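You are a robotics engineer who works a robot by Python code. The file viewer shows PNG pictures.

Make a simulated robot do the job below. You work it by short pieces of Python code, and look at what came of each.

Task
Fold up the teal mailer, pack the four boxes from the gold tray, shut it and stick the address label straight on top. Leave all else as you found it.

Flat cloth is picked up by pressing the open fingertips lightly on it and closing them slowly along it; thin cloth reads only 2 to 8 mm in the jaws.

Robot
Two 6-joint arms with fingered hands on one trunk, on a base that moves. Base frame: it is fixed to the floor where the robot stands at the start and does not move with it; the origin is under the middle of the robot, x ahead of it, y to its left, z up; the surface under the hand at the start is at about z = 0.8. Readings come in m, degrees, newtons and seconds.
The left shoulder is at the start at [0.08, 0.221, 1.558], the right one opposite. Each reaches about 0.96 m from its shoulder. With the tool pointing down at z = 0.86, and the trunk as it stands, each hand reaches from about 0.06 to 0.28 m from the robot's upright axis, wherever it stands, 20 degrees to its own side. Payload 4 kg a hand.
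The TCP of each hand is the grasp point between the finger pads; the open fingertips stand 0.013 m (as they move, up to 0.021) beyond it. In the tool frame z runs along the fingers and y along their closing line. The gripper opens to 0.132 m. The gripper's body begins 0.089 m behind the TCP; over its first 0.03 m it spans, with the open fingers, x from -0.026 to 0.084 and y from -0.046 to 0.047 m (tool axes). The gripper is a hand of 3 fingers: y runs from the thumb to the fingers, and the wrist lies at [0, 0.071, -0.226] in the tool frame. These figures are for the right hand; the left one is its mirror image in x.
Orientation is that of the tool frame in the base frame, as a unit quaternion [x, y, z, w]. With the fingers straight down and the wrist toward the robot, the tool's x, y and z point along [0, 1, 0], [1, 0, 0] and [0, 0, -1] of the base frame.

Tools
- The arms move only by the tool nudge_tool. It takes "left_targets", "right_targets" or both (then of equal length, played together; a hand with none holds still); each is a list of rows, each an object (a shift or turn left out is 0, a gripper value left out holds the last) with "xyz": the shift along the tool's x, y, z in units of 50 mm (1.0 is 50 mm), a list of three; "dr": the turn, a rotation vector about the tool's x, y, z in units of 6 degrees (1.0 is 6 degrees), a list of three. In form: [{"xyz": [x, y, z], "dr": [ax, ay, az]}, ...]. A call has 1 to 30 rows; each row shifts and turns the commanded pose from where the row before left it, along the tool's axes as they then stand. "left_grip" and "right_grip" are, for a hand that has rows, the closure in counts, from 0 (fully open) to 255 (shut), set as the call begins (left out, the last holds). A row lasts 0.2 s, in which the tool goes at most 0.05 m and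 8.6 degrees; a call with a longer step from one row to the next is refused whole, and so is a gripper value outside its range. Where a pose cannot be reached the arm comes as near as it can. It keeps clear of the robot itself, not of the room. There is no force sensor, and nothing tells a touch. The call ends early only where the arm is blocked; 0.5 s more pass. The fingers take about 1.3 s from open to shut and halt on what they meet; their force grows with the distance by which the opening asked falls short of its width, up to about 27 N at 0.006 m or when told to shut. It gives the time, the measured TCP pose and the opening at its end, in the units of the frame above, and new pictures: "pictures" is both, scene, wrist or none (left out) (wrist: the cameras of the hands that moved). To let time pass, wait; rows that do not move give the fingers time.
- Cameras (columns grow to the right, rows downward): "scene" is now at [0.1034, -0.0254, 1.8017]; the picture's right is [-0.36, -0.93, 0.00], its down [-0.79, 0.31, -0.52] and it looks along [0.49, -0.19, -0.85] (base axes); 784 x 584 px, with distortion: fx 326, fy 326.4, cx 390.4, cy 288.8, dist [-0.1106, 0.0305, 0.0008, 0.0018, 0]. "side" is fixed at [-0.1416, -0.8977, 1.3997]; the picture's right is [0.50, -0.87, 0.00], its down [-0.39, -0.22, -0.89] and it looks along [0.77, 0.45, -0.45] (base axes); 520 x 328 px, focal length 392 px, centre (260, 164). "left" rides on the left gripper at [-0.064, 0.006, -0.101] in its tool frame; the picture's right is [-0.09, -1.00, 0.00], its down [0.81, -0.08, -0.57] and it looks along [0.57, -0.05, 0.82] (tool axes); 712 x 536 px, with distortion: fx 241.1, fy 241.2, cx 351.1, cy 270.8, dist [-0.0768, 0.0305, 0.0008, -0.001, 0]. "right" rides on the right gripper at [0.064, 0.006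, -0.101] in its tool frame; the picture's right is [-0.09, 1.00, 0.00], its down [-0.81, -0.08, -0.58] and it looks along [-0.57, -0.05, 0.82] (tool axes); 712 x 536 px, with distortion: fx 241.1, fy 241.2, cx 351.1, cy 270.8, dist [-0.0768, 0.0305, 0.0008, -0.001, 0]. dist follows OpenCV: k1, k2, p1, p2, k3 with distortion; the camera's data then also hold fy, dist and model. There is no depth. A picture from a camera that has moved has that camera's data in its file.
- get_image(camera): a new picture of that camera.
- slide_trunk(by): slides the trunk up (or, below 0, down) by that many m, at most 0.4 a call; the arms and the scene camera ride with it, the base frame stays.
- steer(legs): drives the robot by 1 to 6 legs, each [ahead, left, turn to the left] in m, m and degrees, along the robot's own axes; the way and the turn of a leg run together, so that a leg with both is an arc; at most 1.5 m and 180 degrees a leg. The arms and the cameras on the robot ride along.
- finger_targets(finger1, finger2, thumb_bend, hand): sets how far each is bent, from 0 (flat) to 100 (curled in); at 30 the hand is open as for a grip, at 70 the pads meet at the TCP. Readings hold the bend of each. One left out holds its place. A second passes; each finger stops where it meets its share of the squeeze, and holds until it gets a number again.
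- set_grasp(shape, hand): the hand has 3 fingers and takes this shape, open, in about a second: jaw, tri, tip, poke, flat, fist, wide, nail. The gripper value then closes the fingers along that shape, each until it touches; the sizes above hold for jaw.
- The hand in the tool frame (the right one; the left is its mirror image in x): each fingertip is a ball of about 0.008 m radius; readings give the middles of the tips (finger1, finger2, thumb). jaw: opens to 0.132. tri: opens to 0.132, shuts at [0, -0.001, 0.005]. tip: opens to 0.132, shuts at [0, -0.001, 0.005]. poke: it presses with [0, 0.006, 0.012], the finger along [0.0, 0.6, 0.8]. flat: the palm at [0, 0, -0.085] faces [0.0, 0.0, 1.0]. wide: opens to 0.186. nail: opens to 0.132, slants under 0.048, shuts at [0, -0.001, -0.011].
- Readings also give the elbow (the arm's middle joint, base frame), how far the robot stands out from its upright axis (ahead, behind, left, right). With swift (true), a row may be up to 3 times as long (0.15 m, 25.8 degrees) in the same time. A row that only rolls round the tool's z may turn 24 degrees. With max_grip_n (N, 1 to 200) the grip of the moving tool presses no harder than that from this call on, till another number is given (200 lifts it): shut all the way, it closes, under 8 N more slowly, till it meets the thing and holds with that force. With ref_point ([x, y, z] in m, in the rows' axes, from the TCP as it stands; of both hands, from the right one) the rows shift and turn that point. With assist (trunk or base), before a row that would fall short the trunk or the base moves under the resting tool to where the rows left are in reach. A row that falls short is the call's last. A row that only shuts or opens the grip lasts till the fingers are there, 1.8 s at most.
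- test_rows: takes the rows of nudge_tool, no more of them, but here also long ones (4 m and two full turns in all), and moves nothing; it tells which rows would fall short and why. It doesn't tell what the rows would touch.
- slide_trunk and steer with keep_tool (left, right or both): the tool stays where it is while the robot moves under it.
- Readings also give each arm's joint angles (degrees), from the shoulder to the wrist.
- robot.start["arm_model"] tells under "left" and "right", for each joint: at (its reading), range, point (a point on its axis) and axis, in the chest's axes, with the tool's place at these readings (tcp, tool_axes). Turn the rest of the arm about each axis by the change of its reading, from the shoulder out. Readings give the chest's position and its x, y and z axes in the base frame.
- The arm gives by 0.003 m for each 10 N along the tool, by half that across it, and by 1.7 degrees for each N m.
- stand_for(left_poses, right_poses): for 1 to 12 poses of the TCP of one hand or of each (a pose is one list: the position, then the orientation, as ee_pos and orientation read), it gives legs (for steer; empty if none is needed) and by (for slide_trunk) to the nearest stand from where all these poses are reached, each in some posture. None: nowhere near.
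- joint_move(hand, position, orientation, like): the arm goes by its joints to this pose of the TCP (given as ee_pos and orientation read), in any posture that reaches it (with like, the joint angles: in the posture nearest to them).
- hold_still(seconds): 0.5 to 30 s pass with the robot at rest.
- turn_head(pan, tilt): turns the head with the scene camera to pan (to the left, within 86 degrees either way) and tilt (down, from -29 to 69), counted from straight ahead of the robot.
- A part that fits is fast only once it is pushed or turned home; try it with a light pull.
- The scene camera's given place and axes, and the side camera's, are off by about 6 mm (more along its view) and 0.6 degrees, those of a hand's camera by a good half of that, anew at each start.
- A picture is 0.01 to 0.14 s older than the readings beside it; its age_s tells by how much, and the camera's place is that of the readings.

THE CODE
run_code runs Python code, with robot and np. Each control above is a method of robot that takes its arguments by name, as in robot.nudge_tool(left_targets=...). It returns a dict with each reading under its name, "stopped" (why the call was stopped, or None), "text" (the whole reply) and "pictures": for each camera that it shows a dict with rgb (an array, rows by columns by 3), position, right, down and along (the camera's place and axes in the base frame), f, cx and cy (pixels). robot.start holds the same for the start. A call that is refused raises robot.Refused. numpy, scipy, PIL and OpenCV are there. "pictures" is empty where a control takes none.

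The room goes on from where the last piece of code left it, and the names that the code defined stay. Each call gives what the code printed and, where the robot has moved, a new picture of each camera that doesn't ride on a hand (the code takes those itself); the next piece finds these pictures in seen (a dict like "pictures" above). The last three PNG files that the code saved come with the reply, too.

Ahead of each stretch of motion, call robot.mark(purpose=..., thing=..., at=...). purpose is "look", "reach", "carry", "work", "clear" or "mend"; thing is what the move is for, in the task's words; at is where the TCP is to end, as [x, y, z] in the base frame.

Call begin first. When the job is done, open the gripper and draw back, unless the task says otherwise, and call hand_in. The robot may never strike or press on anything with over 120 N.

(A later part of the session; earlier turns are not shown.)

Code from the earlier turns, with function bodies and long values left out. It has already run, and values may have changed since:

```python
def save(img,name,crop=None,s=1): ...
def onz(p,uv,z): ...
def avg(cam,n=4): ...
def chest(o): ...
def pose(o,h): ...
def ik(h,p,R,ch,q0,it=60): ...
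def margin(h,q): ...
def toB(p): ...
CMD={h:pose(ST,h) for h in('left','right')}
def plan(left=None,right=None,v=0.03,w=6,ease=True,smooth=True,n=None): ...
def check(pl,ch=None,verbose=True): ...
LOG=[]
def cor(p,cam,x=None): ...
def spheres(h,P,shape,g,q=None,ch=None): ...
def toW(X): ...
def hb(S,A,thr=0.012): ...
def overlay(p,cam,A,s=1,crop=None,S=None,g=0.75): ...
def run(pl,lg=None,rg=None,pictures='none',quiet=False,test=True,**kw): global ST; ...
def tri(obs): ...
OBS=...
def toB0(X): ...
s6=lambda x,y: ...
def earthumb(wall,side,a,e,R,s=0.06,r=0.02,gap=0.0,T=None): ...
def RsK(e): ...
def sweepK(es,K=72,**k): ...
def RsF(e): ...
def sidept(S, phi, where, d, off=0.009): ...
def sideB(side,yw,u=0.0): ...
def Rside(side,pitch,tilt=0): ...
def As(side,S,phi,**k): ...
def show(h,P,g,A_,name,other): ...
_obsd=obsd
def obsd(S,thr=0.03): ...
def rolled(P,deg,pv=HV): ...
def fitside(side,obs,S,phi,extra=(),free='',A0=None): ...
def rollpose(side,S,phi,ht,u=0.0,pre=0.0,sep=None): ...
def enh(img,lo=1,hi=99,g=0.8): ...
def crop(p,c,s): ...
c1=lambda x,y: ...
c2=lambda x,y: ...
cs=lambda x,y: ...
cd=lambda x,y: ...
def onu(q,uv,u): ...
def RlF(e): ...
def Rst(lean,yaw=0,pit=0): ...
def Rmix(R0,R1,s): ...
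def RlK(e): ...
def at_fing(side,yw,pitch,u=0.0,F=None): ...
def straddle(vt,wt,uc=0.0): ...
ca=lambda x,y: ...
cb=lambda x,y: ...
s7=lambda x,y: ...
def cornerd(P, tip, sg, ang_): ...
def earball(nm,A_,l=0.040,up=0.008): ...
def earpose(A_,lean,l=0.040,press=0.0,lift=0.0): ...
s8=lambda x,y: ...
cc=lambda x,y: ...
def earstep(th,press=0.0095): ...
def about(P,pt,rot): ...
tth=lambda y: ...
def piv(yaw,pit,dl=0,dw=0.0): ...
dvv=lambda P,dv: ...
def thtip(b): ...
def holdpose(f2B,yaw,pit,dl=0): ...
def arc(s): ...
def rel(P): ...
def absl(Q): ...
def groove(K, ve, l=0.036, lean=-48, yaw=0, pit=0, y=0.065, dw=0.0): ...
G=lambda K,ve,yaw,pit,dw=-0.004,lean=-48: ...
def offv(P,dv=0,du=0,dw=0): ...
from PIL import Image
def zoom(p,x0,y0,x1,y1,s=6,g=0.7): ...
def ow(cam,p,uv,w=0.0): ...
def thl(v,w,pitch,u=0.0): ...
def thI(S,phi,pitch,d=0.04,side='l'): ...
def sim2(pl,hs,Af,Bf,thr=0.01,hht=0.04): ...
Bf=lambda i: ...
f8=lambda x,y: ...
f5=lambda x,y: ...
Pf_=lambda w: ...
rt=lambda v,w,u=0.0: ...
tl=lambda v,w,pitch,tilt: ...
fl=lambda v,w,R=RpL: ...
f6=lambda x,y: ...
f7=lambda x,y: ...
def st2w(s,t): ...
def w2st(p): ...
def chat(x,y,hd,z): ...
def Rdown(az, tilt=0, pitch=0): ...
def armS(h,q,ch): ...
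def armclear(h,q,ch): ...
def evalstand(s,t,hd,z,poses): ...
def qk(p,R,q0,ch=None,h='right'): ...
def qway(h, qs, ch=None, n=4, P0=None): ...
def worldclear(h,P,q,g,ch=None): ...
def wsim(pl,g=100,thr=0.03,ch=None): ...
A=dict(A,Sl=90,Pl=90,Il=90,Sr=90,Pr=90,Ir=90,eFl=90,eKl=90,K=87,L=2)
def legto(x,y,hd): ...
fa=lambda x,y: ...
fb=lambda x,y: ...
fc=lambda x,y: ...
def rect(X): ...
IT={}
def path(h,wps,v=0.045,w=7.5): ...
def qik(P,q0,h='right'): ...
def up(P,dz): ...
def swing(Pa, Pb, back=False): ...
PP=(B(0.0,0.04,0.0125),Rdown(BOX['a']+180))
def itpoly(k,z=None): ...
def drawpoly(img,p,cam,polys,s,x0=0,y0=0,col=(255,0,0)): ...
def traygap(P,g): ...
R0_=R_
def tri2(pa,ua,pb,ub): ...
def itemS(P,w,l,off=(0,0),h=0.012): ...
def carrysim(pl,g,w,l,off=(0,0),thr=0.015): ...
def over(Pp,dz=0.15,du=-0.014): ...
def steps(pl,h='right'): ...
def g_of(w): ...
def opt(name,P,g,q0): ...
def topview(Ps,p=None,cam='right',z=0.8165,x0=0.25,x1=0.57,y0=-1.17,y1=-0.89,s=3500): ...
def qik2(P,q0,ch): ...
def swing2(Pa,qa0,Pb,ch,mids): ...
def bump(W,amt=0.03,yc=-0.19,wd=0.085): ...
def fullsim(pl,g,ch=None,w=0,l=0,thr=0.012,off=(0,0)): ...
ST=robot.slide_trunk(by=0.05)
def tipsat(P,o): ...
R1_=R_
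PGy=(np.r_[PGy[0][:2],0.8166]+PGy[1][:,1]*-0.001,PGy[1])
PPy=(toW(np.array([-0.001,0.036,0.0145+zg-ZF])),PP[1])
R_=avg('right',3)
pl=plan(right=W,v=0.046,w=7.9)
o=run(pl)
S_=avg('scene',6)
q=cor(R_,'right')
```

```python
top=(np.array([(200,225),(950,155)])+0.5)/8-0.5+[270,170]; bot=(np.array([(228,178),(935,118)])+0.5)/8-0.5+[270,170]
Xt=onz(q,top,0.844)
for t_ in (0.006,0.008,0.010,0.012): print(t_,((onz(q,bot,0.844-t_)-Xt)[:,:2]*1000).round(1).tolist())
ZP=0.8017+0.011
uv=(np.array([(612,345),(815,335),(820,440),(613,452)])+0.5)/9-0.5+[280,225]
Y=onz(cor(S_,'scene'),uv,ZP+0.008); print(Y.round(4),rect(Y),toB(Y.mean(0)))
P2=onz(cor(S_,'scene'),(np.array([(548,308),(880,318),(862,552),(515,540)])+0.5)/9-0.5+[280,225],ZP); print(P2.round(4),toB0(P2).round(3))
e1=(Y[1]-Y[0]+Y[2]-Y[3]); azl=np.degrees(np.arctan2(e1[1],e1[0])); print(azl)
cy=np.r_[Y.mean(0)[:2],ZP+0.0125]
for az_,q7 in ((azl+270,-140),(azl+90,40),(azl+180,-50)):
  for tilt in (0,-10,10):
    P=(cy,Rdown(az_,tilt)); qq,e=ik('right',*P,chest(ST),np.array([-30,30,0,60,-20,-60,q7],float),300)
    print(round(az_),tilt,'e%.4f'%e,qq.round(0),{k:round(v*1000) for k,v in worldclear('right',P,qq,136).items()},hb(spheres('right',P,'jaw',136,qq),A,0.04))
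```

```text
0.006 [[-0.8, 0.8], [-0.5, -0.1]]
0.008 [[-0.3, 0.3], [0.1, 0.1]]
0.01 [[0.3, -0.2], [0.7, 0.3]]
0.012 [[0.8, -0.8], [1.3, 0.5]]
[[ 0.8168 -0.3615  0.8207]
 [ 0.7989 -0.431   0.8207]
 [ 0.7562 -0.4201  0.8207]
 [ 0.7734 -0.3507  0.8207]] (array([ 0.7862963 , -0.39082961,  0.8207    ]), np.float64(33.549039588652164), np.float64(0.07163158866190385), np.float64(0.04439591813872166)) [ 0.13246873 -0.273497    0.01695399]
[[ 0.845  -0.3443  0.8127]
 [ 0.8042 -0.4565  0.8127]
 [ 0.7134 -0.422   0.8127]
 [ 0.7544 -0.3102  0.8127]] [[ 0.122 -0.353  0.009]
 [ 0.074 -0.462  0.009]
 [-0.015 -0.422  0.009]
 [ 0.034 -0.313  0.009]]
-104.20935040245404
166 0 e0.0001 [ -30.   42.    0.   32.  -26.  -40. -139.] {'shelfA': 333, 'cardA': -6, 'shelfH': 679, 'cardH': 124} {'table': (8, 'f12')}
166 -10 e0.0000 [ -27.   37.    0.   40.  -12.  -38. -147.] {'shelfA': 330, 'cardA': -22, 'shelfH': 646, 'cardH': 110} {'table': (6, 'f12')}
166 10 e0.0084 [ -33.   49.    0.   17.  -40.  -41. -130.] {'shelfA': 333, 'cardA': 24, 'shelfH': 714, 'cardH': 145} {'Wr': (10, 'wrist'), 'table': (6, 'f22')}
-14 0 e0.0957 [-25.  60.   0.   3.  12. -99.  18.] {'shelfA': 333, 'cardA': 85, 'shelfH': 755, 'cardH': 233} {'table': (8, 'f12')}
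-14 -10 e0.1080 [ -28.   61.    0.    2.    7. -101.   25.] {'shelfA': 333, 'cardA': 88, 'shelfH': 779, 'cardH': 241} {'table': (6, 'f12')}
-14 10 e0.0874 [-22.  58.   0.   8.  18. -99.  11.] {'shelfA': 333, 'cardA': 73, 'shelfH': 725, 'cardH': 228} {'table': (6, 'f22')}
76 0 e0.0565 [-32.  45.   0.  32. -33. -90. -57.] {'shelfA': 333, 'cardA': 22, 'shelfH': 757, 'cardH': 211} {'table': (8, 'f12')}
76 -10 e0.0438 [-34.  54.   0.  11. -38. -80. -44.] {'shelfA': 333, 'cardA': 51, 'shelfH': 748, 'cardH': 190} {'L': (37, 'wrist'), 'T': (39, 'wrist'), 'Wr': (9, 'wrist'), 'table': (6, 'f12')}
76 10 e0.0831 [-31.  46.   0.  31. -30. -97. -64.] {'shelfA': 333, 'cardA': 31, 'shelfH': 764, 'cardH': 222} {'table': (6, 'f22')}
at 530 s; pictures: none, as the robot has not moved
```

```python
for az_ in (azl+270,):
  for tilt in (0,-6,6,-12):
    P=(cy,Rdown(az_,tilt)); qq,e=ik('left',*P,chest(ST),np.array([-10,30,0,60,0,-60,150],float),300)
    for q7 in (150,-150,60,-60):
        q_,e_=ik('left',*P,chest(ST),np.array([-10,30,0,60,0,-60,q7],float),300)
        print(round(az_),tilt,q7,'e%.4f'%e_,q_.round(0),{k:round(v*1000) for k,v in worldclear('left',P,q_,136).items()},hb(spheres('left',P,'jaw',136,q_),A,0.04))
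print(robot.start['arm_model']['left'])
```

```text
166 0 150 e0.1594 [-16.  28.   0.  57. -17. -49. 172.] {'shelfA': 660, 'cardA': 75, 'shelfH': 679, 'cardH': 124} {'table': (8, 'f12')}
166 0 -150 e0.0000 [ -15.   26.    0.   59.  -17.  -48. -154.] {'shelfA': 664, 'cardA': 77, 'shelfH': 679, 'cardH': 124} {'table': (8, 'f12')}
166 0 60 e0.1594 [-16.  28.   0.  57. -17. -49. 172.] {'shelfA': 660, 'cardA': 75, 'shelfH': 679, 'cardH': 124} {'table': (8, 'f12')}
166 0 -60 e0.0000 [ -15.   26.    0.   59.  -17.  -48. -154.] {'shelfA': 664, 'cardA': 77, 'shelfH': 679, 'cardH': 124} {'table': (8, 'f12')}
166 -6 150 e0.1754 [-18.  31.   0.  53. -24. -50. 172.] {'shelfA': 643, 'cardA': 58, 'shelfH': 659, 'cardH': 114} {'table': (7, 'f22')}
166 -6 -150 e0.0000 [ -18.   28.    0.   56.  -24.  -50. -151.] {'shelfA': 648, 'cardA': 60, 'shelfH': 659, 'cardH': 114} {'table': (7, 'f22')}
166 -6 60 e0.1754 [-18.  31.   0.  53. -24. -50. 172.] {'shelfA': 643, 'cardA': 58, 'shelfH': 659, 'cardH': 114} {'table': (7, 'f22')}
166 -6 -60 e0.0000 [ -18.   28.    0.   56.  -24.  -50. -151.] {'shelfA': 648, 'cardA': 60, 'shelfH': 659, 'cardH': 114} {'table': (7, 'f22')}
166 6 150 e0.1432 [-13.  26.   0.  60.  -9. -47. 172.] {'shelfA': 676, 'cardA': 93, 'shelfH': 700, 'cardH': 136} {'Wr': (23, 'wrist'), 'table': (7, 'f12')}
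166 6 -150 e0.0001 [ -13.   25.    0.   61.   -9.  -47. -157.] {'shelfA': 678, 'cardA': 94, 'shelfH': 700, 'cardH': 136} {'Wr': (23, 'wrist'), 'table': (7, 'f12')}
166 6 60 e0.1432 [-13.  26.   0.  60.  -9. -47. 172.] {'shelfA': 676, 'cardA': 93, 'shelfH': 700, 'cardH': 136} {'Wr': (23, 'wrist'), 'table': (7, 'f12')}
166 6 -60 e0.0000 [ -13.   25.    0.   61.   -9.  -47. -157.] {'shelfA': 678, 'cardA': 94, 'shelfH': 700, 'cardH': 136} {'Wr': (23, 'wrist'), 'table': (7, 'f12')}
166 -12 150 e0.1932 [-21.  34.   0.  47. -32. -51. 172.] {'shelfA': 624, 'cardA': 41, 'shelfH': 640, 'cardH': 108} {'table': (6, 'f22')}
166 -12 -150 e0.0001 [ -20.   30.    0.   52.  -31.  -52. -148.] {'shelfA': 632, 'cardA': 44, 'shelfH': 640, 'cardH': 108} {'table': (6, 'f22')}
166 -12 60 e0.1932 [-21.  34.   0.  47. -32. -51. 172.] {'shelfA': 624, 'cardA': 41, 'shelfH': 640, 'cardH': 108} {'table': (6, 'f22')}
166 -12 -60 e0.0000 [ -20.   30.    0.   52.  -31.  -52. -148.] {'shelfA': 632, 'cardA': 44, 'shelfH': 640, 'cardH': 108} {'table': (6, 'f22')}
{'at': [12.76, 44.91, 0.0, 30.96, -8.96, -114.77, -13.62], 'range': [[-107.0, 107.0], [-66.0, 124.0], [0.0, 0.0], [2.0, 147.0], [-164.0, 164.0], [-115.0, 115.0], [-172.0, 172.0]], 'point': [[0.0739, 0.2202, 0.1041], [0.0743, 0.2202, 0.0005], [0.1521, 0.2378, -0.0789], [0.3596, 0.2847, -0.2372], [0.4543, 0.3062, -0.3004], [0.6745, 0.356, -0.3563], [0.6298, 0.356, -0.4102]], 'axis': [[-0.0037, -0.0004, 1.0], [0.2209, -0.9753, 0.0004], [0.0, 0.0, 0.0], [0.2209, -0.9753, 0.0004], [-0.9467, -0.2143, 0.2406], [0.1816, -0.9717, -0.1507], [0.6382, -0.0001, 0.7699]], 'slides': [False, False, False, False, False, False, False], 'tcp': [0.6051, 0.3561, -0.5824], 'tool_axes': [[-0.0003, 1.0, 0.0004], [1.0, 0.0003, 0.006], [0.006, 0.0004, -1.0]]}
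at 530 s; pictures: none, as the robot has not moved
```

```python
def tryik(h,P,seeds,g=136,ch=None,thr=0.03):
    ch=ch or chest(ST); best=None
    for s_ in seeds:
        q_,e_=ik(h,*P,ch,np.array(s_,float),300)
        if e_<1e-3:
            b=hb(spheres(h,P,'jaw',g,q_,ch),A,thr); b.pop('table',None)
            print('   ',q_.round(0),'m%.0f'%margin(h,q_),{k:round(v*1000) for k,v in worldclear(h,P,q_,g,ch).items() if v<0.06},str(b).replace("'","")); return q_
    print('    none')
sd=[[0,30,0,60,0,-60,x] for x in(-150,-60,40,150)]
print('pick -14'); tryik('left',(cy,Rdown(azl+90)),sd)
for az_ in (181,165,155,145,135,-89,-75,91):
    for v_ in (0.03,):
        print(az_,v_); tryik('left',(toW(np.array([0,v_,0.027])),Rdown(az_)),sd)
```

```text
pick -14
    none
181 0.03
    none
165 0.03
    [ 19. -11.   0. 107.  12. -58. 161.] m11 {} {base: (14, f12), F: (14, f20), K: (14, th0), L: (14, th0)}
155 0.03
    [ 21. -11.   0. 106.  20. -61. 148.] m24 {} {base: (14, f12), F: (16, f20), K: (18, th0), L: (17, th0)}
145 0.03
    [ 23.  -9.   0. 105.  27. -66. 136.] m36 {} {base: (14, f12), F: (19, f20), K: (23, th0), L: (22, th0), eFl: (29, f10), Pl: (25, f10), Il: (25, f10)}
135 0.03
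    [ 24.  -8.   0. 104.  32. -71. 125.] m43 {} {base: (14, f12), F: (24, f20), K: (30, th0), L: (20, cam), eFl: (23, f10), Sl: (27, f10), Pl: (19, f10), Il: (19, f10), Wl: (28, cam)}
-89 0.03
    [   5.    1.    0.   95.  -40. -103.  -83.] m12 {} {base: (14, f12), T: (26, wrist), eFl: (20, th1), eKl: (20, th1), Sl: (19, th0), Pl: (12, th0), Il: (12, th0)}
-75 0.03
    [   6.    3.    0.   92.  -38. -111.  -72.] m4 {} {base: (14, f12), L: (15, wrist), T: (9, wrist), eFl: (19, th0), eKl: (27, th1), Sl: (20, th0), Pl: (13, th0), Il: (13, th0)}
91 0.03
    [ 27.  -0.   0.  96.  40. -99.  88.] m16 {} {base: (14, f12), L: (-3, cam), T: (26, wrist), eFl: (19, f20), eKl: (19, f10), Sl: (19, f20), Pl: (12, f20), Il: (12, f20)}
at 530 s; pictures: none, as the robot has not moved
```

```python
for az_ in (195,200,205):
    print(az_); tryik('left',(toW(np.array([0,0.03,0.027])),Rdown(az_)),[[15,-10,0,107,0,-58,-160]])
ITY=IT.pop('yellow')
# refine purple from white-pregrasp pictures
Xp=onz(cor(R1_,'right'),(np.array([(1000,268),(1022,347)])+0.5)/2-0.5,0.8155); print(Xp.round(4), itpoly('purple').round(4))
c,az,w,l=IT['purple']
res=[]
for tilt in (0,-8,-12,8):
  for dx in (0.0,0.012,0.02):
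    R=Rdown(az,tilt); P=(np.r_[c[:2],0.818]+Rdown(az)[:,0]*dx,R); qq,e=ik('right',*P,chest(ST),np.array([35,35,0,45,-20,-50,-150.]),300)
    print(tilt,dx,'e%.4f'%e,qq.round(0),{k:round(v*1000) for k,v in worldclear('right',P,qq,190).items()},{k:float(v) for k,v in traygap(P,g_of(w+0.012)).items()})
```

```text
195
    [  12.  -11.    0.  107.  -16.  -59. -155.] m17 {} {base: (14, f12), F: (14, f10), K: (14, th0), L: (13, th0)}
200
    [  11.  -11.    0.  106.  -20.  -61. -149.] m23 {} {base: (14, f12), F: (15, f10), K: (15, th0), L: (14, th0)}
205
    [  10.  -10.    0.  106.  -23.  -63. -143.] m29 {} {base: (14, f12), F: (15, f10), K: (17, th0), L: (16, th0)}
[[ 0.4536 -0.9717  0.8155]
 [ 0.4563 -0.9944  0.8155]] [[ 0.4535 -0.9717  0.8155]
 [ 0.4557 -0.9933  0.8155]
 [ 0.5318 -0.9857  0.8155]
 [ 0.5297 -0.9641  0.8155]]
0 0.0 e0.0000 [  31.   28.    0.   56.  -28.  -52. -134.] {'shelfA': 159, 'cardA': 12, 'shelfH': 235, 'cardH': 19} {'rim': -6.8, 'purple': 5.4}
0 0.012 e0.0000 [  32.   26.    0.   58.  -27.  -53. -136.] {'shelfA': 157, 'cardA': 20, 'shelfH': 224, 'cardH': 23} {'rim': -7.3, 'purple': 5.4}
0 0.02 e0.0000 [  33.   25.    0.   59.  -26.  -53. -137.] {'shelfA': 155, 'cardA': 26, 'shelfH': 217, 'cardH': 26} {'rim': -7.9, 'purple': 5.4}
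-8 0.0 e0.0000 [  34.   24.    0.   61.  -20.  -48. -137.] {'shelfA': 152, 'cardA': 33, 'shelfH': 209, 'cardH': 31} {'rim': -6.9, 'purple': 5.4}
-8 0.012 e0.0000 [  35.   23.    0.   63.  -19.  -49. -138.] {'shelfA': 150, 'cardA': 41, 'shelfH': 199, 'cardH': 38} {'rim': -7.4, 'purple': 5.4}
-8 0.02 e0.0000 [  36.   22.    0.   64.  -18.  -49. -140.] {'shelfA': 147, 'cardA': 47, 'shelfH': 193, 'cardH': 42} {'rim': -7.9, 'purple': 5.4}
-12 0.0 e0.0000 [  36.   23.    0.   63.  -15.  -46. -138.] {'shelfA': 149, 'cardA': 43, 'shelfH': 198, 'cardH': 39} {'rim': -6.9, 'purple': 5.4}
-12 0.012 e0.0000 [  37.   22.    0.   64.  -14.  -46. -140.] {'shelfA': 146, 'cardA': 51, 'shelfH': 188, 'cardH': 46} {'rim': -7.5, 'purple': 5.4}
-12 0.02 e0.0000 [  38.   21.    0.   65.  -13.  -47. -141.] {'shelfA': 143, 'cardA': 57, 'shelfH': 182, 'cardH': 51} {'rim': -7.9, 'purple': 5.4}
8 0.0 e0.0000 [  29.   32.    0.   48.  -35.  -55. -131.] {'shelfA': 164, 'cardA': -9, 'shelfH': 263, 'cardH': 16} {'rim': -6.8, 'purple': 5.4}
8 0.012 e0.0000 [  30.   30.    0.   51.  -35.  -56. -133.] {'shelfA': 162, 'cardA': -2, 'shelfH': 253, 'cardH': 16} {'rim': -7.0, 'purple': 5.4}
8 0.02 e0.0000 [  30.   29.    0.   53.  -34.  -56. -134.] {'shelfA': 162, 'cardA': 3, 'shelfH': 246, 'cardH': 17} {'rim': -7.9, 'purple': 5.4}
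at 530 s; pictures: none, as the robot has not moved
```

```python
c,az,w,l=IT['purple']; gP=g_of(0.038)
R0=Rdown(az); front=np.r_[c[:2],0.8168]+R0[:,0]*l/2
PGp=(front-R0[:,0]*0.007-R0[:,1]*(0.019-w/2-0.001),Rdown(az,0,-1.5)); print(gP,PGp[0],traygap(PGp,gP))
midsP=[[38,26,0,82,-22,-70,-140],[31,33,0,97,-22,-90,-140],[8,35,0,98,-24,-94,-138],[-38,29,0,100,-26,-94,-136]]
Pcur=CMD['right']; Pover=(toW(np.array([-0.014,0.025,0.15])),PP[1])
Wp=bump(swing2((PGp[0]+[0,-0.004,0.045],PGp[1]),[33,25,0,59,-26,-53,-137],Pover,chest(ST),midsP),0.03,-0.2,0.085)
pl=plan(right=[offv(up(Pcur,0.04),du=-0.006)]+Wp[::-1]+[up(PGp,0.03)],v=0.047,w=7.9); fullsim(pl,gP)
save(topview([(PGp,gP)],R1_,z=0.8155),'a.png')
```

```text
183 [ 0.46229701 -0.98891412  0.8168    ] {'rim': np.float64(-5.4), 'purple': np.float64(0.8)}
right rows 35 min margin 21 max err 0.0000 max joint step 8 end q [  35.   25.    0.   64.  -23.  -58. -142.]
(np.float64(0.0481), np.float64(4.7))
at 530 s; pictures: a.png
```

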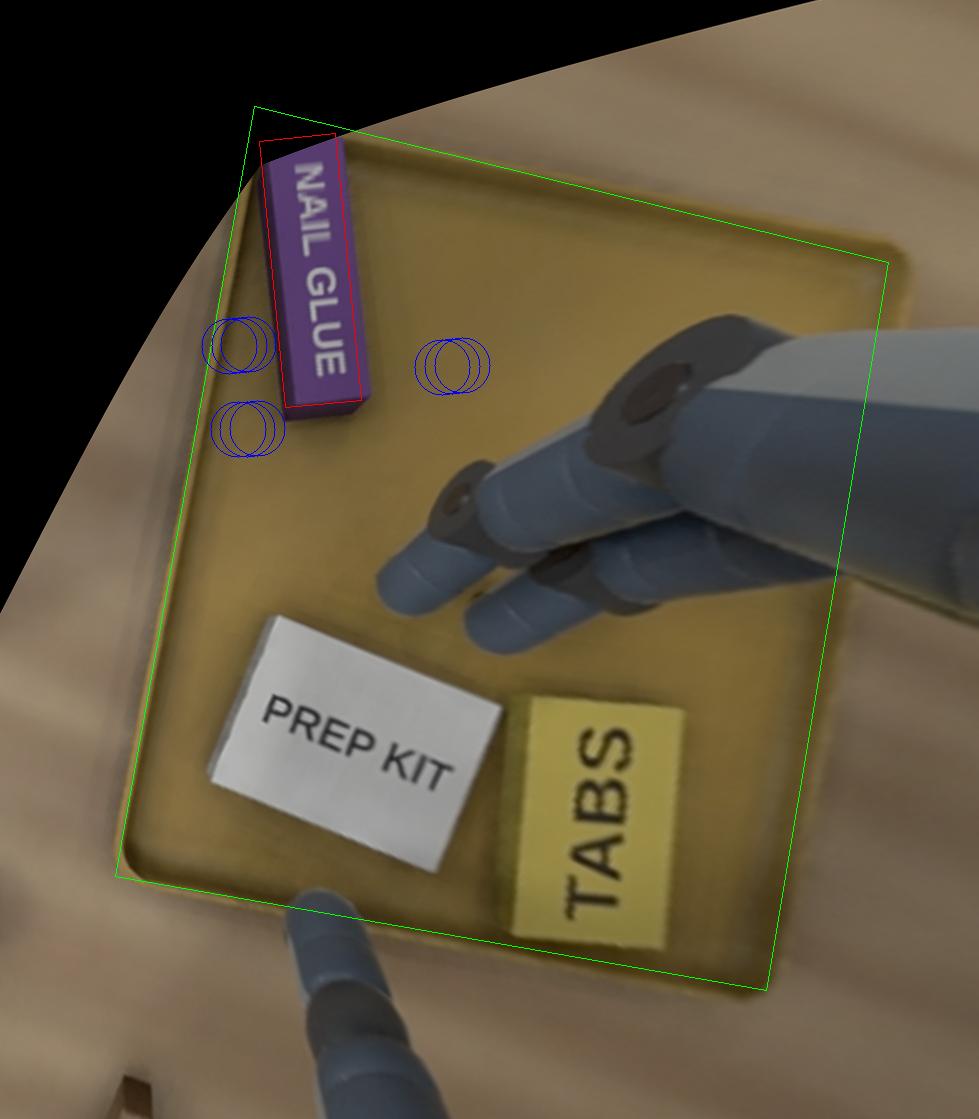

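```python
PGp=(front+R0[:,0]*0.001-R0[:,1]*(0.019-w/2-0.002),Rdown(az,0,-1.5))
Wp=bump(swing2((PGp[0]+[0,-0.004,0.045],PGp[1]),[33,25,0,59,-26,-53,-137],Pover,chest(ST),midsP),0.03,-0.2,0.085)
pl=plan(right=[offv(up(Pcur,0.04),du=-0.006)]+Wp[::-1]+[up(PGp,0.028)],v=0.047,w=7.9); fullsim(pl,gP)
robot.mark(purpose='reach',thing='purple box on the gold tray',at=PGp[0].tolist())
o=run(pl,rg=gP); print(pose(o,'right')[0]-CMD['right'][0])
R2_=avg('right',3); S_=avg('scene',4)
img=drawpoly(overlay(R2_,'right',None,2),R2_,'right',[itpoly(k) for k in IT],2)
save(img,'a.png'); save(topview([(PGp,gP)],R2_,z=0.8155),'b.png'); save(overlay(S_,'scene',A,4,(160,200,440,420)),'c.png')
```

```text
right rows 35 min margin 21 max err 0.0000 max joint step 8 end q [  36.   24.    0.   65.  -22.  -58. -143.]
(np.float64(0.0482), np.float64(4.7))
right box [-0.2147 -0.8644  0.0396] err mm [-1.8 -0.6 -1.5] deg 0.2 w 0.0374 bend [59.0, 59.0, 58.0]
[-0.00173727 -0.00068707 -0.0015    ]
at 540 s; pictures: scene, side, a.png, b.png, c.png
```

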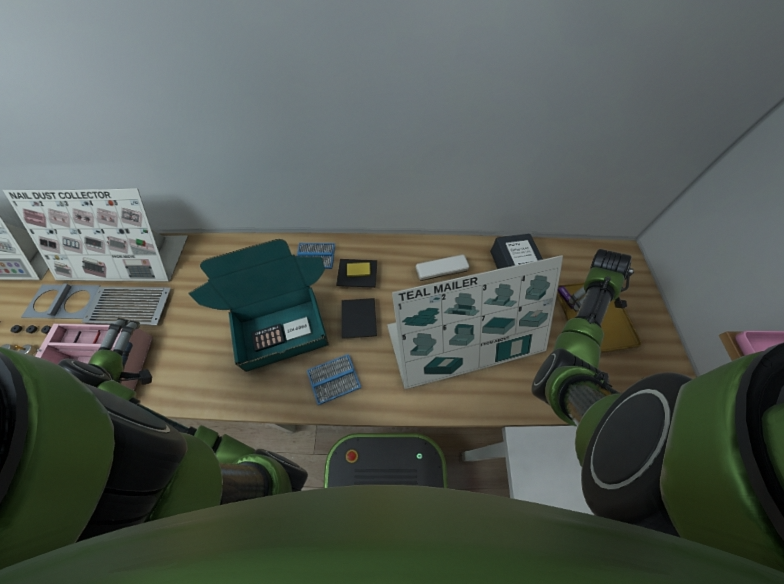

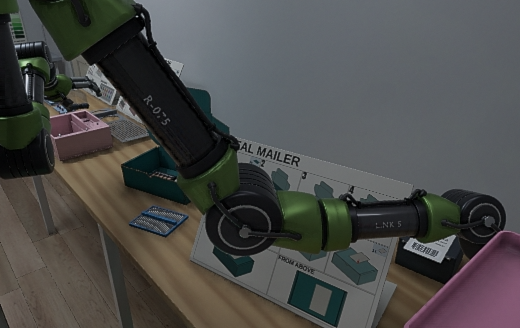

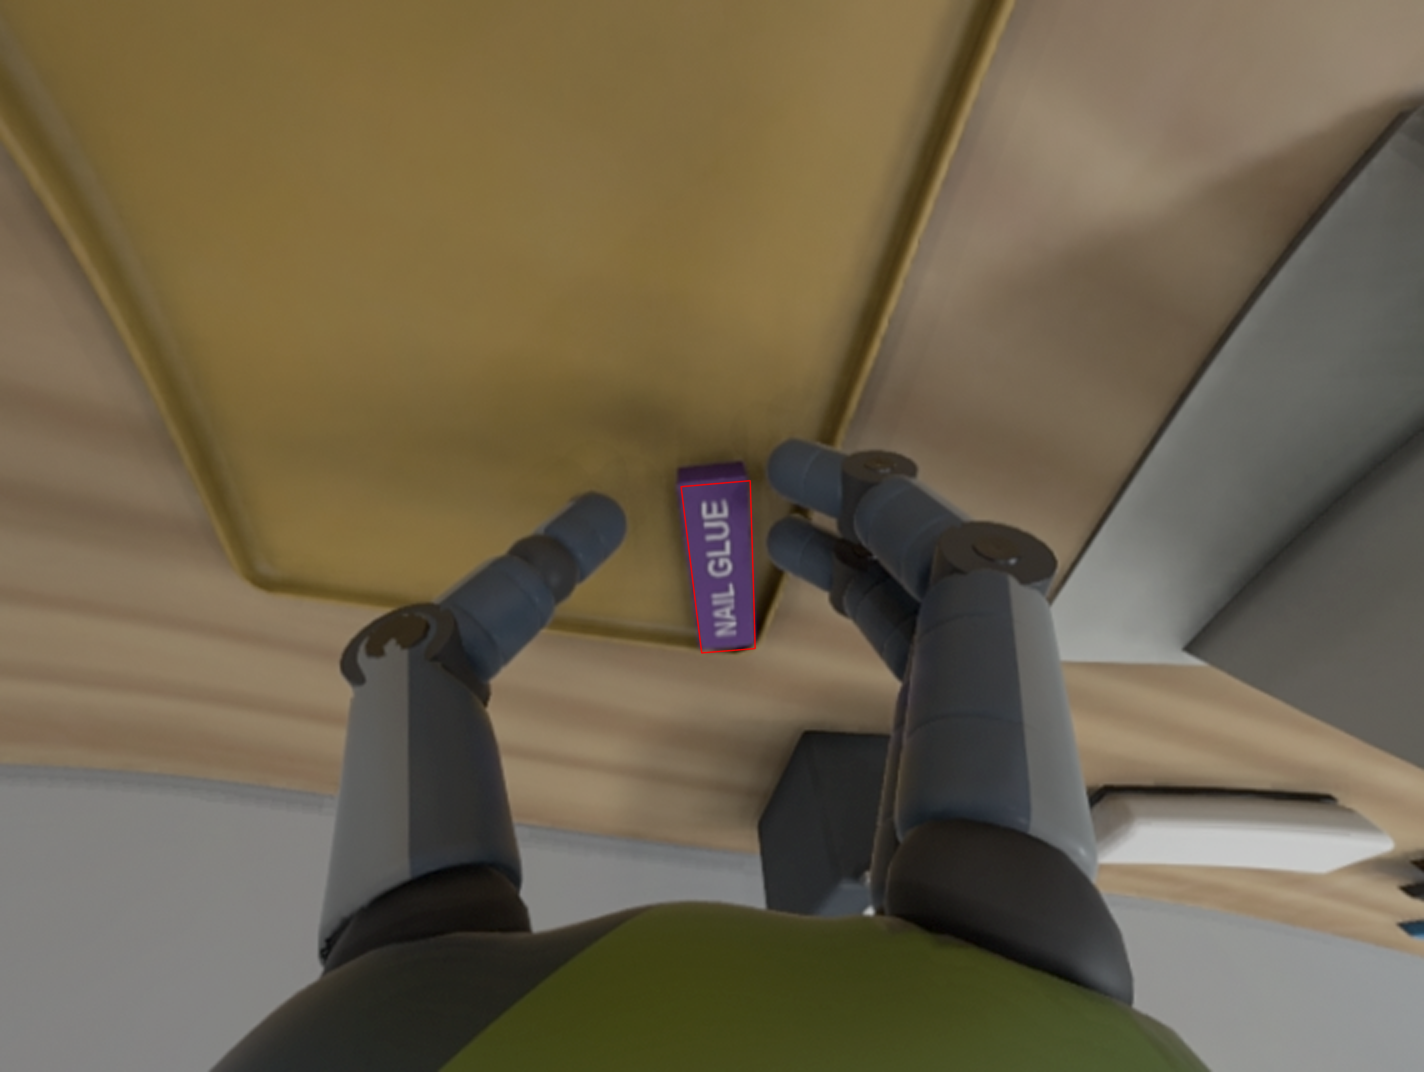

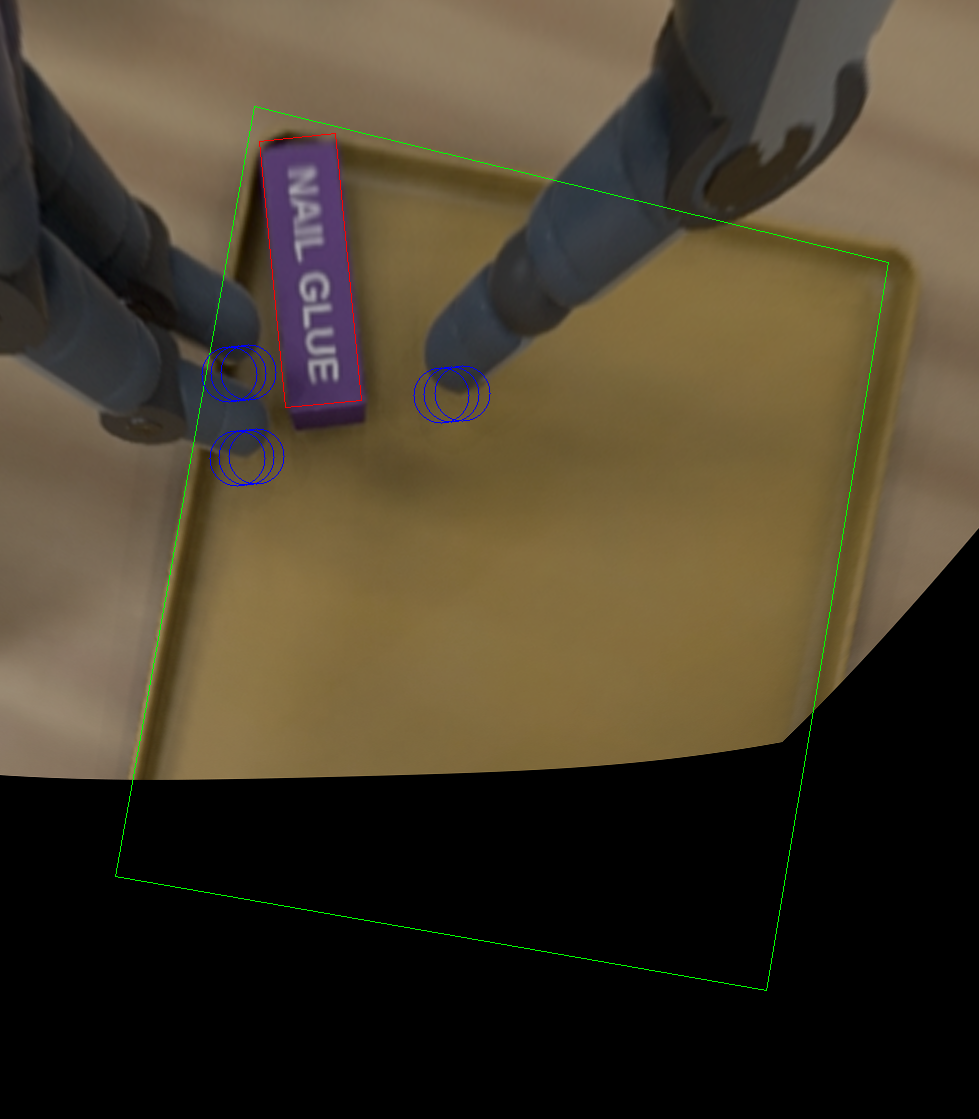

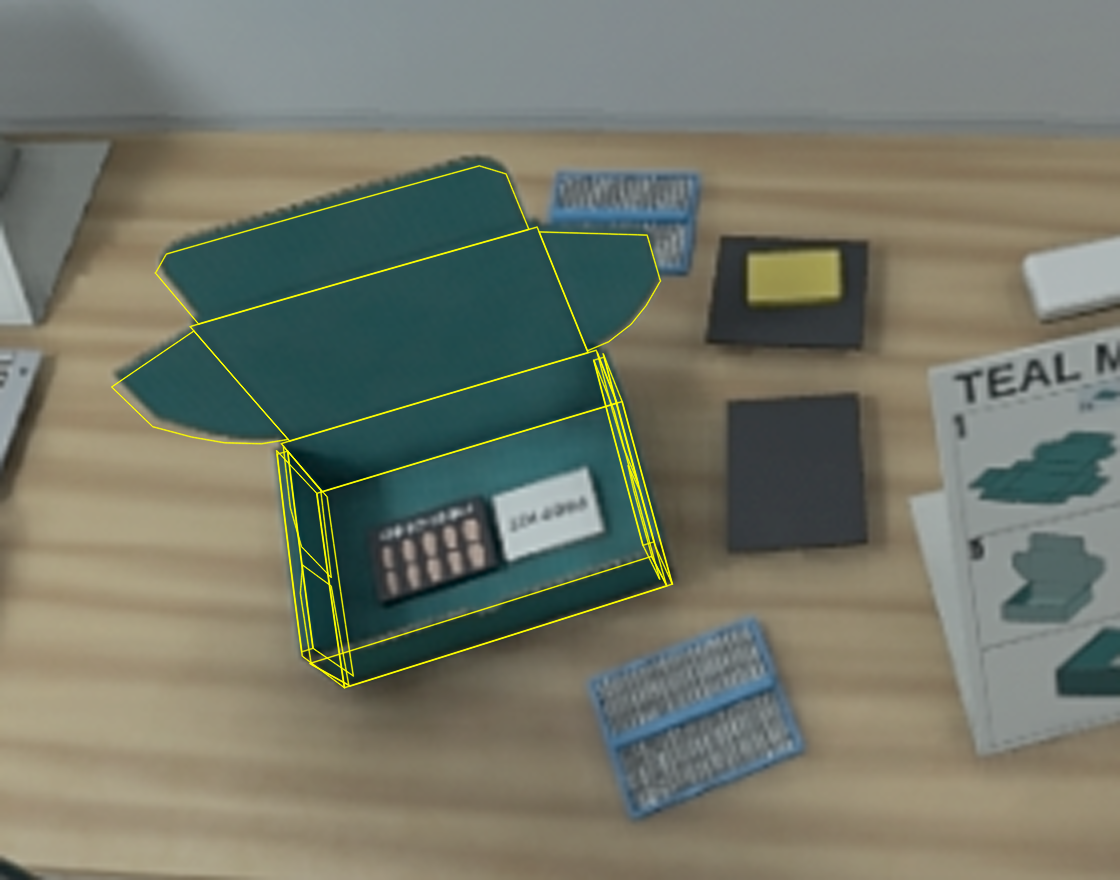

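```python
def fullsimh(h,pl,g,ch=None,w=0,l=0,thr=0.015,off=(0,0),AA=None):
    Q=check(pl,ch)[h]; AA=AA or A
    for i,(P,q) in enumerate(zip(pl[h],Q)):
        c_={k:round(v*1000) for k,v in worldclear(h,P,q,g,ch).items() if v<0.04}; S=spheres(h,P,'jaw',g,q,ch); b=hb(S,AA,thr); b.pop('table',None); s=''
        ob=_obsd(S)
        if w:
            I=itemS(P,w,l,off); bi=hb(I,AA,thr+0.005); bi.pop('table',None)
            if bi: s+=' item %s'%bi
        if c_ or b or s or ob: print(i,P[0].round(3),c_ or '',b or '',ob or '',s)
    print(steps(pl,h))
azY=azl+270; gY2=g_of(0.063)
PGy2=(np.r_[cy[:2],ZP+0.012],Rdown(azY,0,-1.3))
bw=lambda u,v,w,az,t=0,p=0:(toW(np.array([u,v,w])),Rdown(az,t,p))
print(CMD['left'][1].round(2))
W=[bw(-0.04,0.15,0.21,235,0,-15),bw(-0.04,0.0,0.18,207),bw(-0.025,-0.15,0.16,185),bw(0.03,-0.25,0.125,172),bw(0.1,-0.275,0.085,167),up(PGy2,0.035)]
pl=plan(left=W,v=0.04,w=7.5); fullsimh('left',pl,gY2,thr=0.025)
print(check(pl)['left'][::3].round(0))
```

```text
[[ 0.29  0.39  0.87]
 [ 0.83 -0.55 -0.03]
 [ 0.47  0.74 -0.49]]
left rows 33 min margin 6 max err 0.0000 max joint step 9 end q [ -15.   26.    0.   66.  -14.  -56. -157.]
28 [ 0.705 -0.381  0.917]  {'Wr': (23, 'cam')}  
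29 [ 0.73  -0.39   0.904]  {'Wr': (20, 'cam')}  
(np.float64(0.0421), np.float64(7.6))
left rows 33 min margin 6 max err 0.0000 max joint step 9 end q [ -15.   26.    0.   66.  -14.  -56. -157.]
[[  67.   -9.    0.  130.    5.  -90.  -75.]
 [  68.   -5.    0.  130.    5.  -95.  -90.]
 [  65.   -2.    0.  129.    4.  -99. -106.]
 [  60.    1.    0.  129.   -1. -103. -121.]
 [  50.    2.    0.  129.   -7. -106. -136.]
 [  36.    2.    0.  127.  -15. -109. -148.]
 [  16.   -7.    0.  132.  -21.  -97. -149.]
 [  -6.   -8.    0.  129.  -26.  -90. -144.]
 [ -18.    0.    0.  118.  -24.  -85. -146.]
 [ -21.   11.    0.   99.  -20.  -75. -149.]
 [ -18.   20.    0.   79.  -16.  -63. -154.]]
at 540 s; pictures: none, as the robot has not moved
```

```python
W=[bw(-0.04,0.15,0.2,235,0,-15),bw(-0.035,0.0,0.17,207),bw(-0.025,-0.15,0.15,185),bw(0.03,-0.26,0.12,172),bw(0.1,-0.28,0.08,167),up(PGy2,0.035)]
pl=plan(left=W,v=0.044,w=8.0,n=30); fullsimh('left',pl,gY2,thr=0.025)
if steps(pl,'left')[1]>8.55: pl=plan(left=W,v=0.044,w=8.0,n=30,ease=False); print(steps(pl,'left'))
robot.mark(purpose='mend',thing='yellow box that fell on the black pad',at=PGy2[0].tolist())
o=run(pl,lg=gY2); print(pose(o,'left')[0]-CMD['left'][0],o['left_fingertips'],pose(o,'right')[0]-CMD['right'][0])
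L_=avg('left',3)
IT['yellow']=(np.r_[cy[:2],ZP+0.008],azY,0.0435,0.070)
save(drawpoly(overlay(L_,'left',A,2),L_,'left',[itpoly('yellow'),P2],2),'a.png')
```

```text
left rows 30 min margin 8 max err 0.0000 max joint step 10 end q [ -15.   26.    0.   66.  -14.  -56. -157.]
26 [ 0.717 -0.393  0.906]  {'Wr': (22, 'cam')}  
(np.float64(0.0462), np.float64(8.3))
left box [ 0.133  -0.2741  0.0581] err mm [ 0.5 -0.6  2.1] deg 0.2 w 0.0619 bend [51.0, 51.0, 51.0]
[ 0.0005037  -0.00057039  0.0021    ] [[-0.0114, 0.039, 0.0051], [0.0119, 0.0388, 0.0052], [-0.0001, -0.0402, 0.0043]] [-0.00193727 -0.00068707 -0.0018    ]
at 547 s; pictures: scene, side, a.png
```

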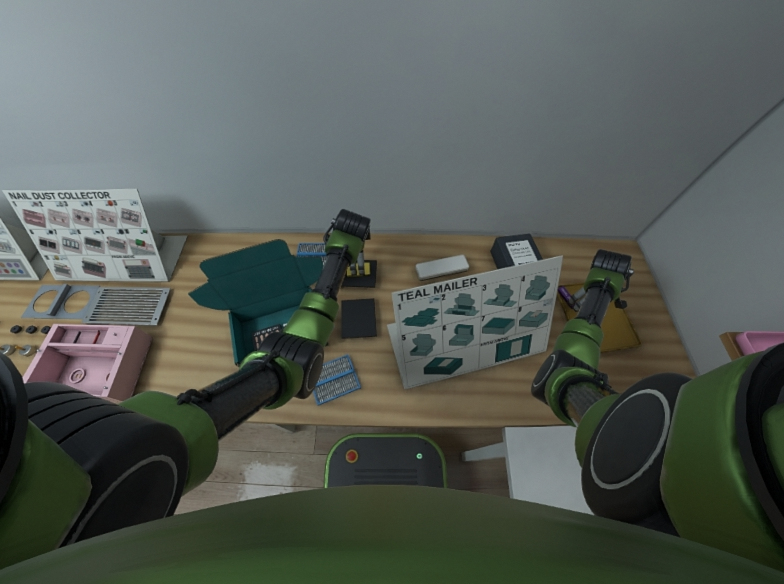

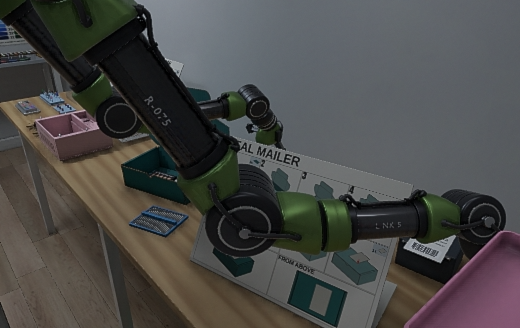

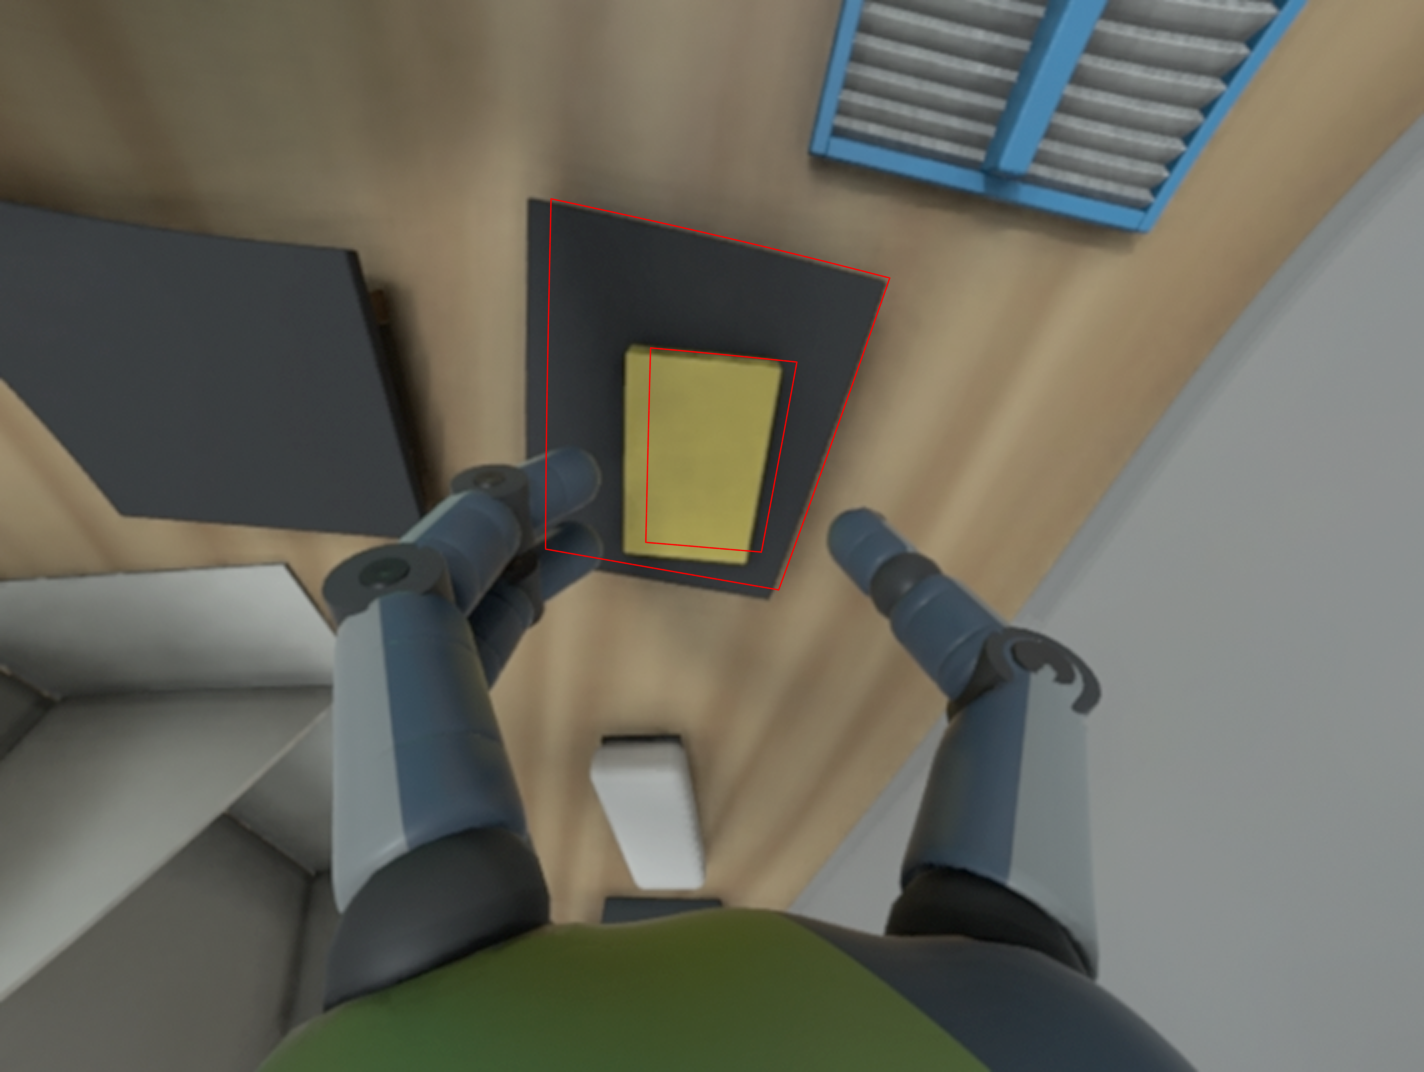

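```python
Image.fromarray(zoom(L_,250,85,460,315,5)).save('a.png')
qL=cor(L_,'left'); uL=(np.array([(780,370),(746,563),(624,553),(626,352)])+0.5)/2-0.5
for a,b in zip(uv,uL): X,e=tri([(cor(S_,'scene'),a),(qL,b)]); print(X.round(4),e)
for z in (0.821,0.824,0.827,0.830,0.833):
    X=onz(qL,uL,z); print(z,X.mean(0).round(4),np.linalg.norm(X-np.roll(X,1,0),axis=1).round(4))
uP=(np.array([(548,308),(880,318),(515,540)])+0.5)/9-0.5+[280,225]
for a,b in zip(uP,(np.array([(886,283),(768,599),(529,198)])+0.5)/2-0.5): X,e=tri([(cor(S_,'scene'),a),(qL,b)]); print('pad',X.round(4),e)
```

```text
[ 0.8104 -0.3622  0.8288] [np.float64(0.2), np.float64(1.0)]
[ 0.7934 -0.4311  0.8267] [np.float64(0.3), np.float64(1.3)]
[ 0.7502 -0.4198  0.8279] [np.float64(0.4), np.float64(1.8)]
[ 0.7681 -0.3511  0.8278] [np.float64(0.3), np.float64(1.7)]
0.821 [ 0.7794 -0.3933  0.821 ] [0.0461 0.0728 0.0466 0.0739]
0.824 [ 0.7798 -0.3918  0.824 ] [0.0452 0.0714 0.0456 0.0724]
0.827 [ 0.7801 -0.3904  0.827 ] [0.0442 0.0699 0.0447 0.0709]
0.83 [ 0.7805 -0.3889  0.83  ] [0.0433 0.0684 0.0437 0.0694]
0.833 [ 0.7809 -0.3875  0.833 ] [0.0423 0.0669 0.0428 0.0679]
pad [ 0.844  -0.3458  0.8134] [np.float64(0.1), np.float64(0.5)]
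pad [ 0.7997 -0.4571  0.8179] [np.float64(0.1), np.float64(0.5)]
pad [ 0.7504 -0.3108  0.8187] [np.float64(0.4), np.float64(2.7)]
at 547 s; pictures: a.png
```

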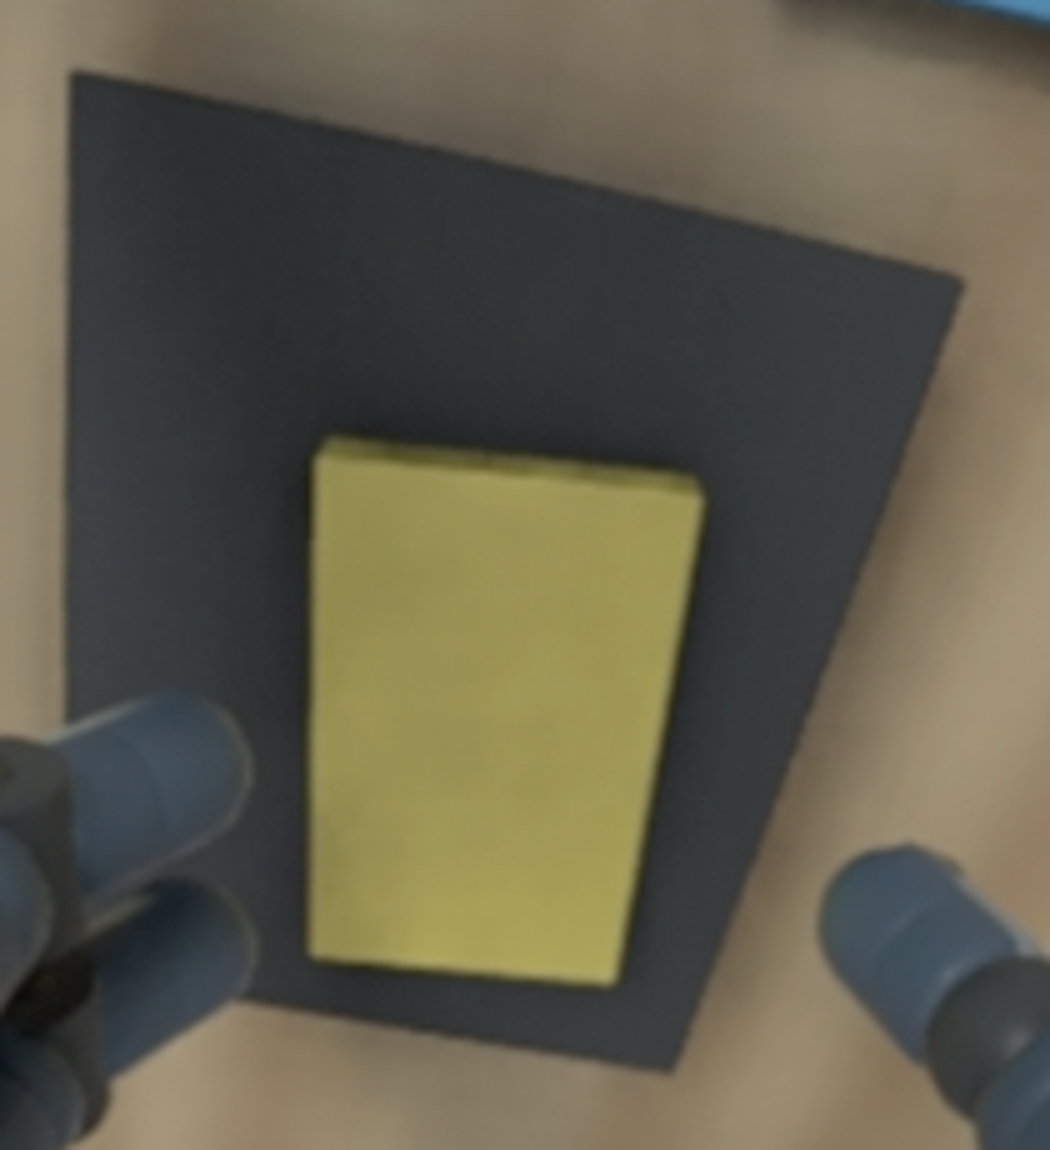

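```python
X=onz(qL,uL,0.828); e1=X[1]-X[0]+X[2]-X[3]; azY=np.degrees(np.arctan2(e1[1],e1[0]))+270; print(X.mean(0),azY)
PGy2=(np.r_[X.mean(0)[:2],0.8305],Rdown(azY,0,-0.9))
o=run(plan(left=[up(PGy2,0.012),PGy2],v=0.009)); print(pose(o,'left')[0],o['left_fingertips'])
L0_=L_; L_=avg('left',3); Image.fromarray(zoom(L_,230,120,480,370,5)).save('a.png')
```

```text
[ 0.78027249 -0.38987752  0.828     ] 165.26355301625608
left box [ 0.1279 -0.2736  0.0271] err mm [ 1.4 -1.2  0.3] deg 0.1 w 0.062 bend [51.0, 51.0, 51.0]
[ 0.7817 -0.391   0.8308] [[-0.0114, 0.039, 0.0051], [0.0119, 0.0388, 0.0052], [-0.0001, -0.0402, 0.0043]]
at 548 s; pictures: scene, side, a.png
```

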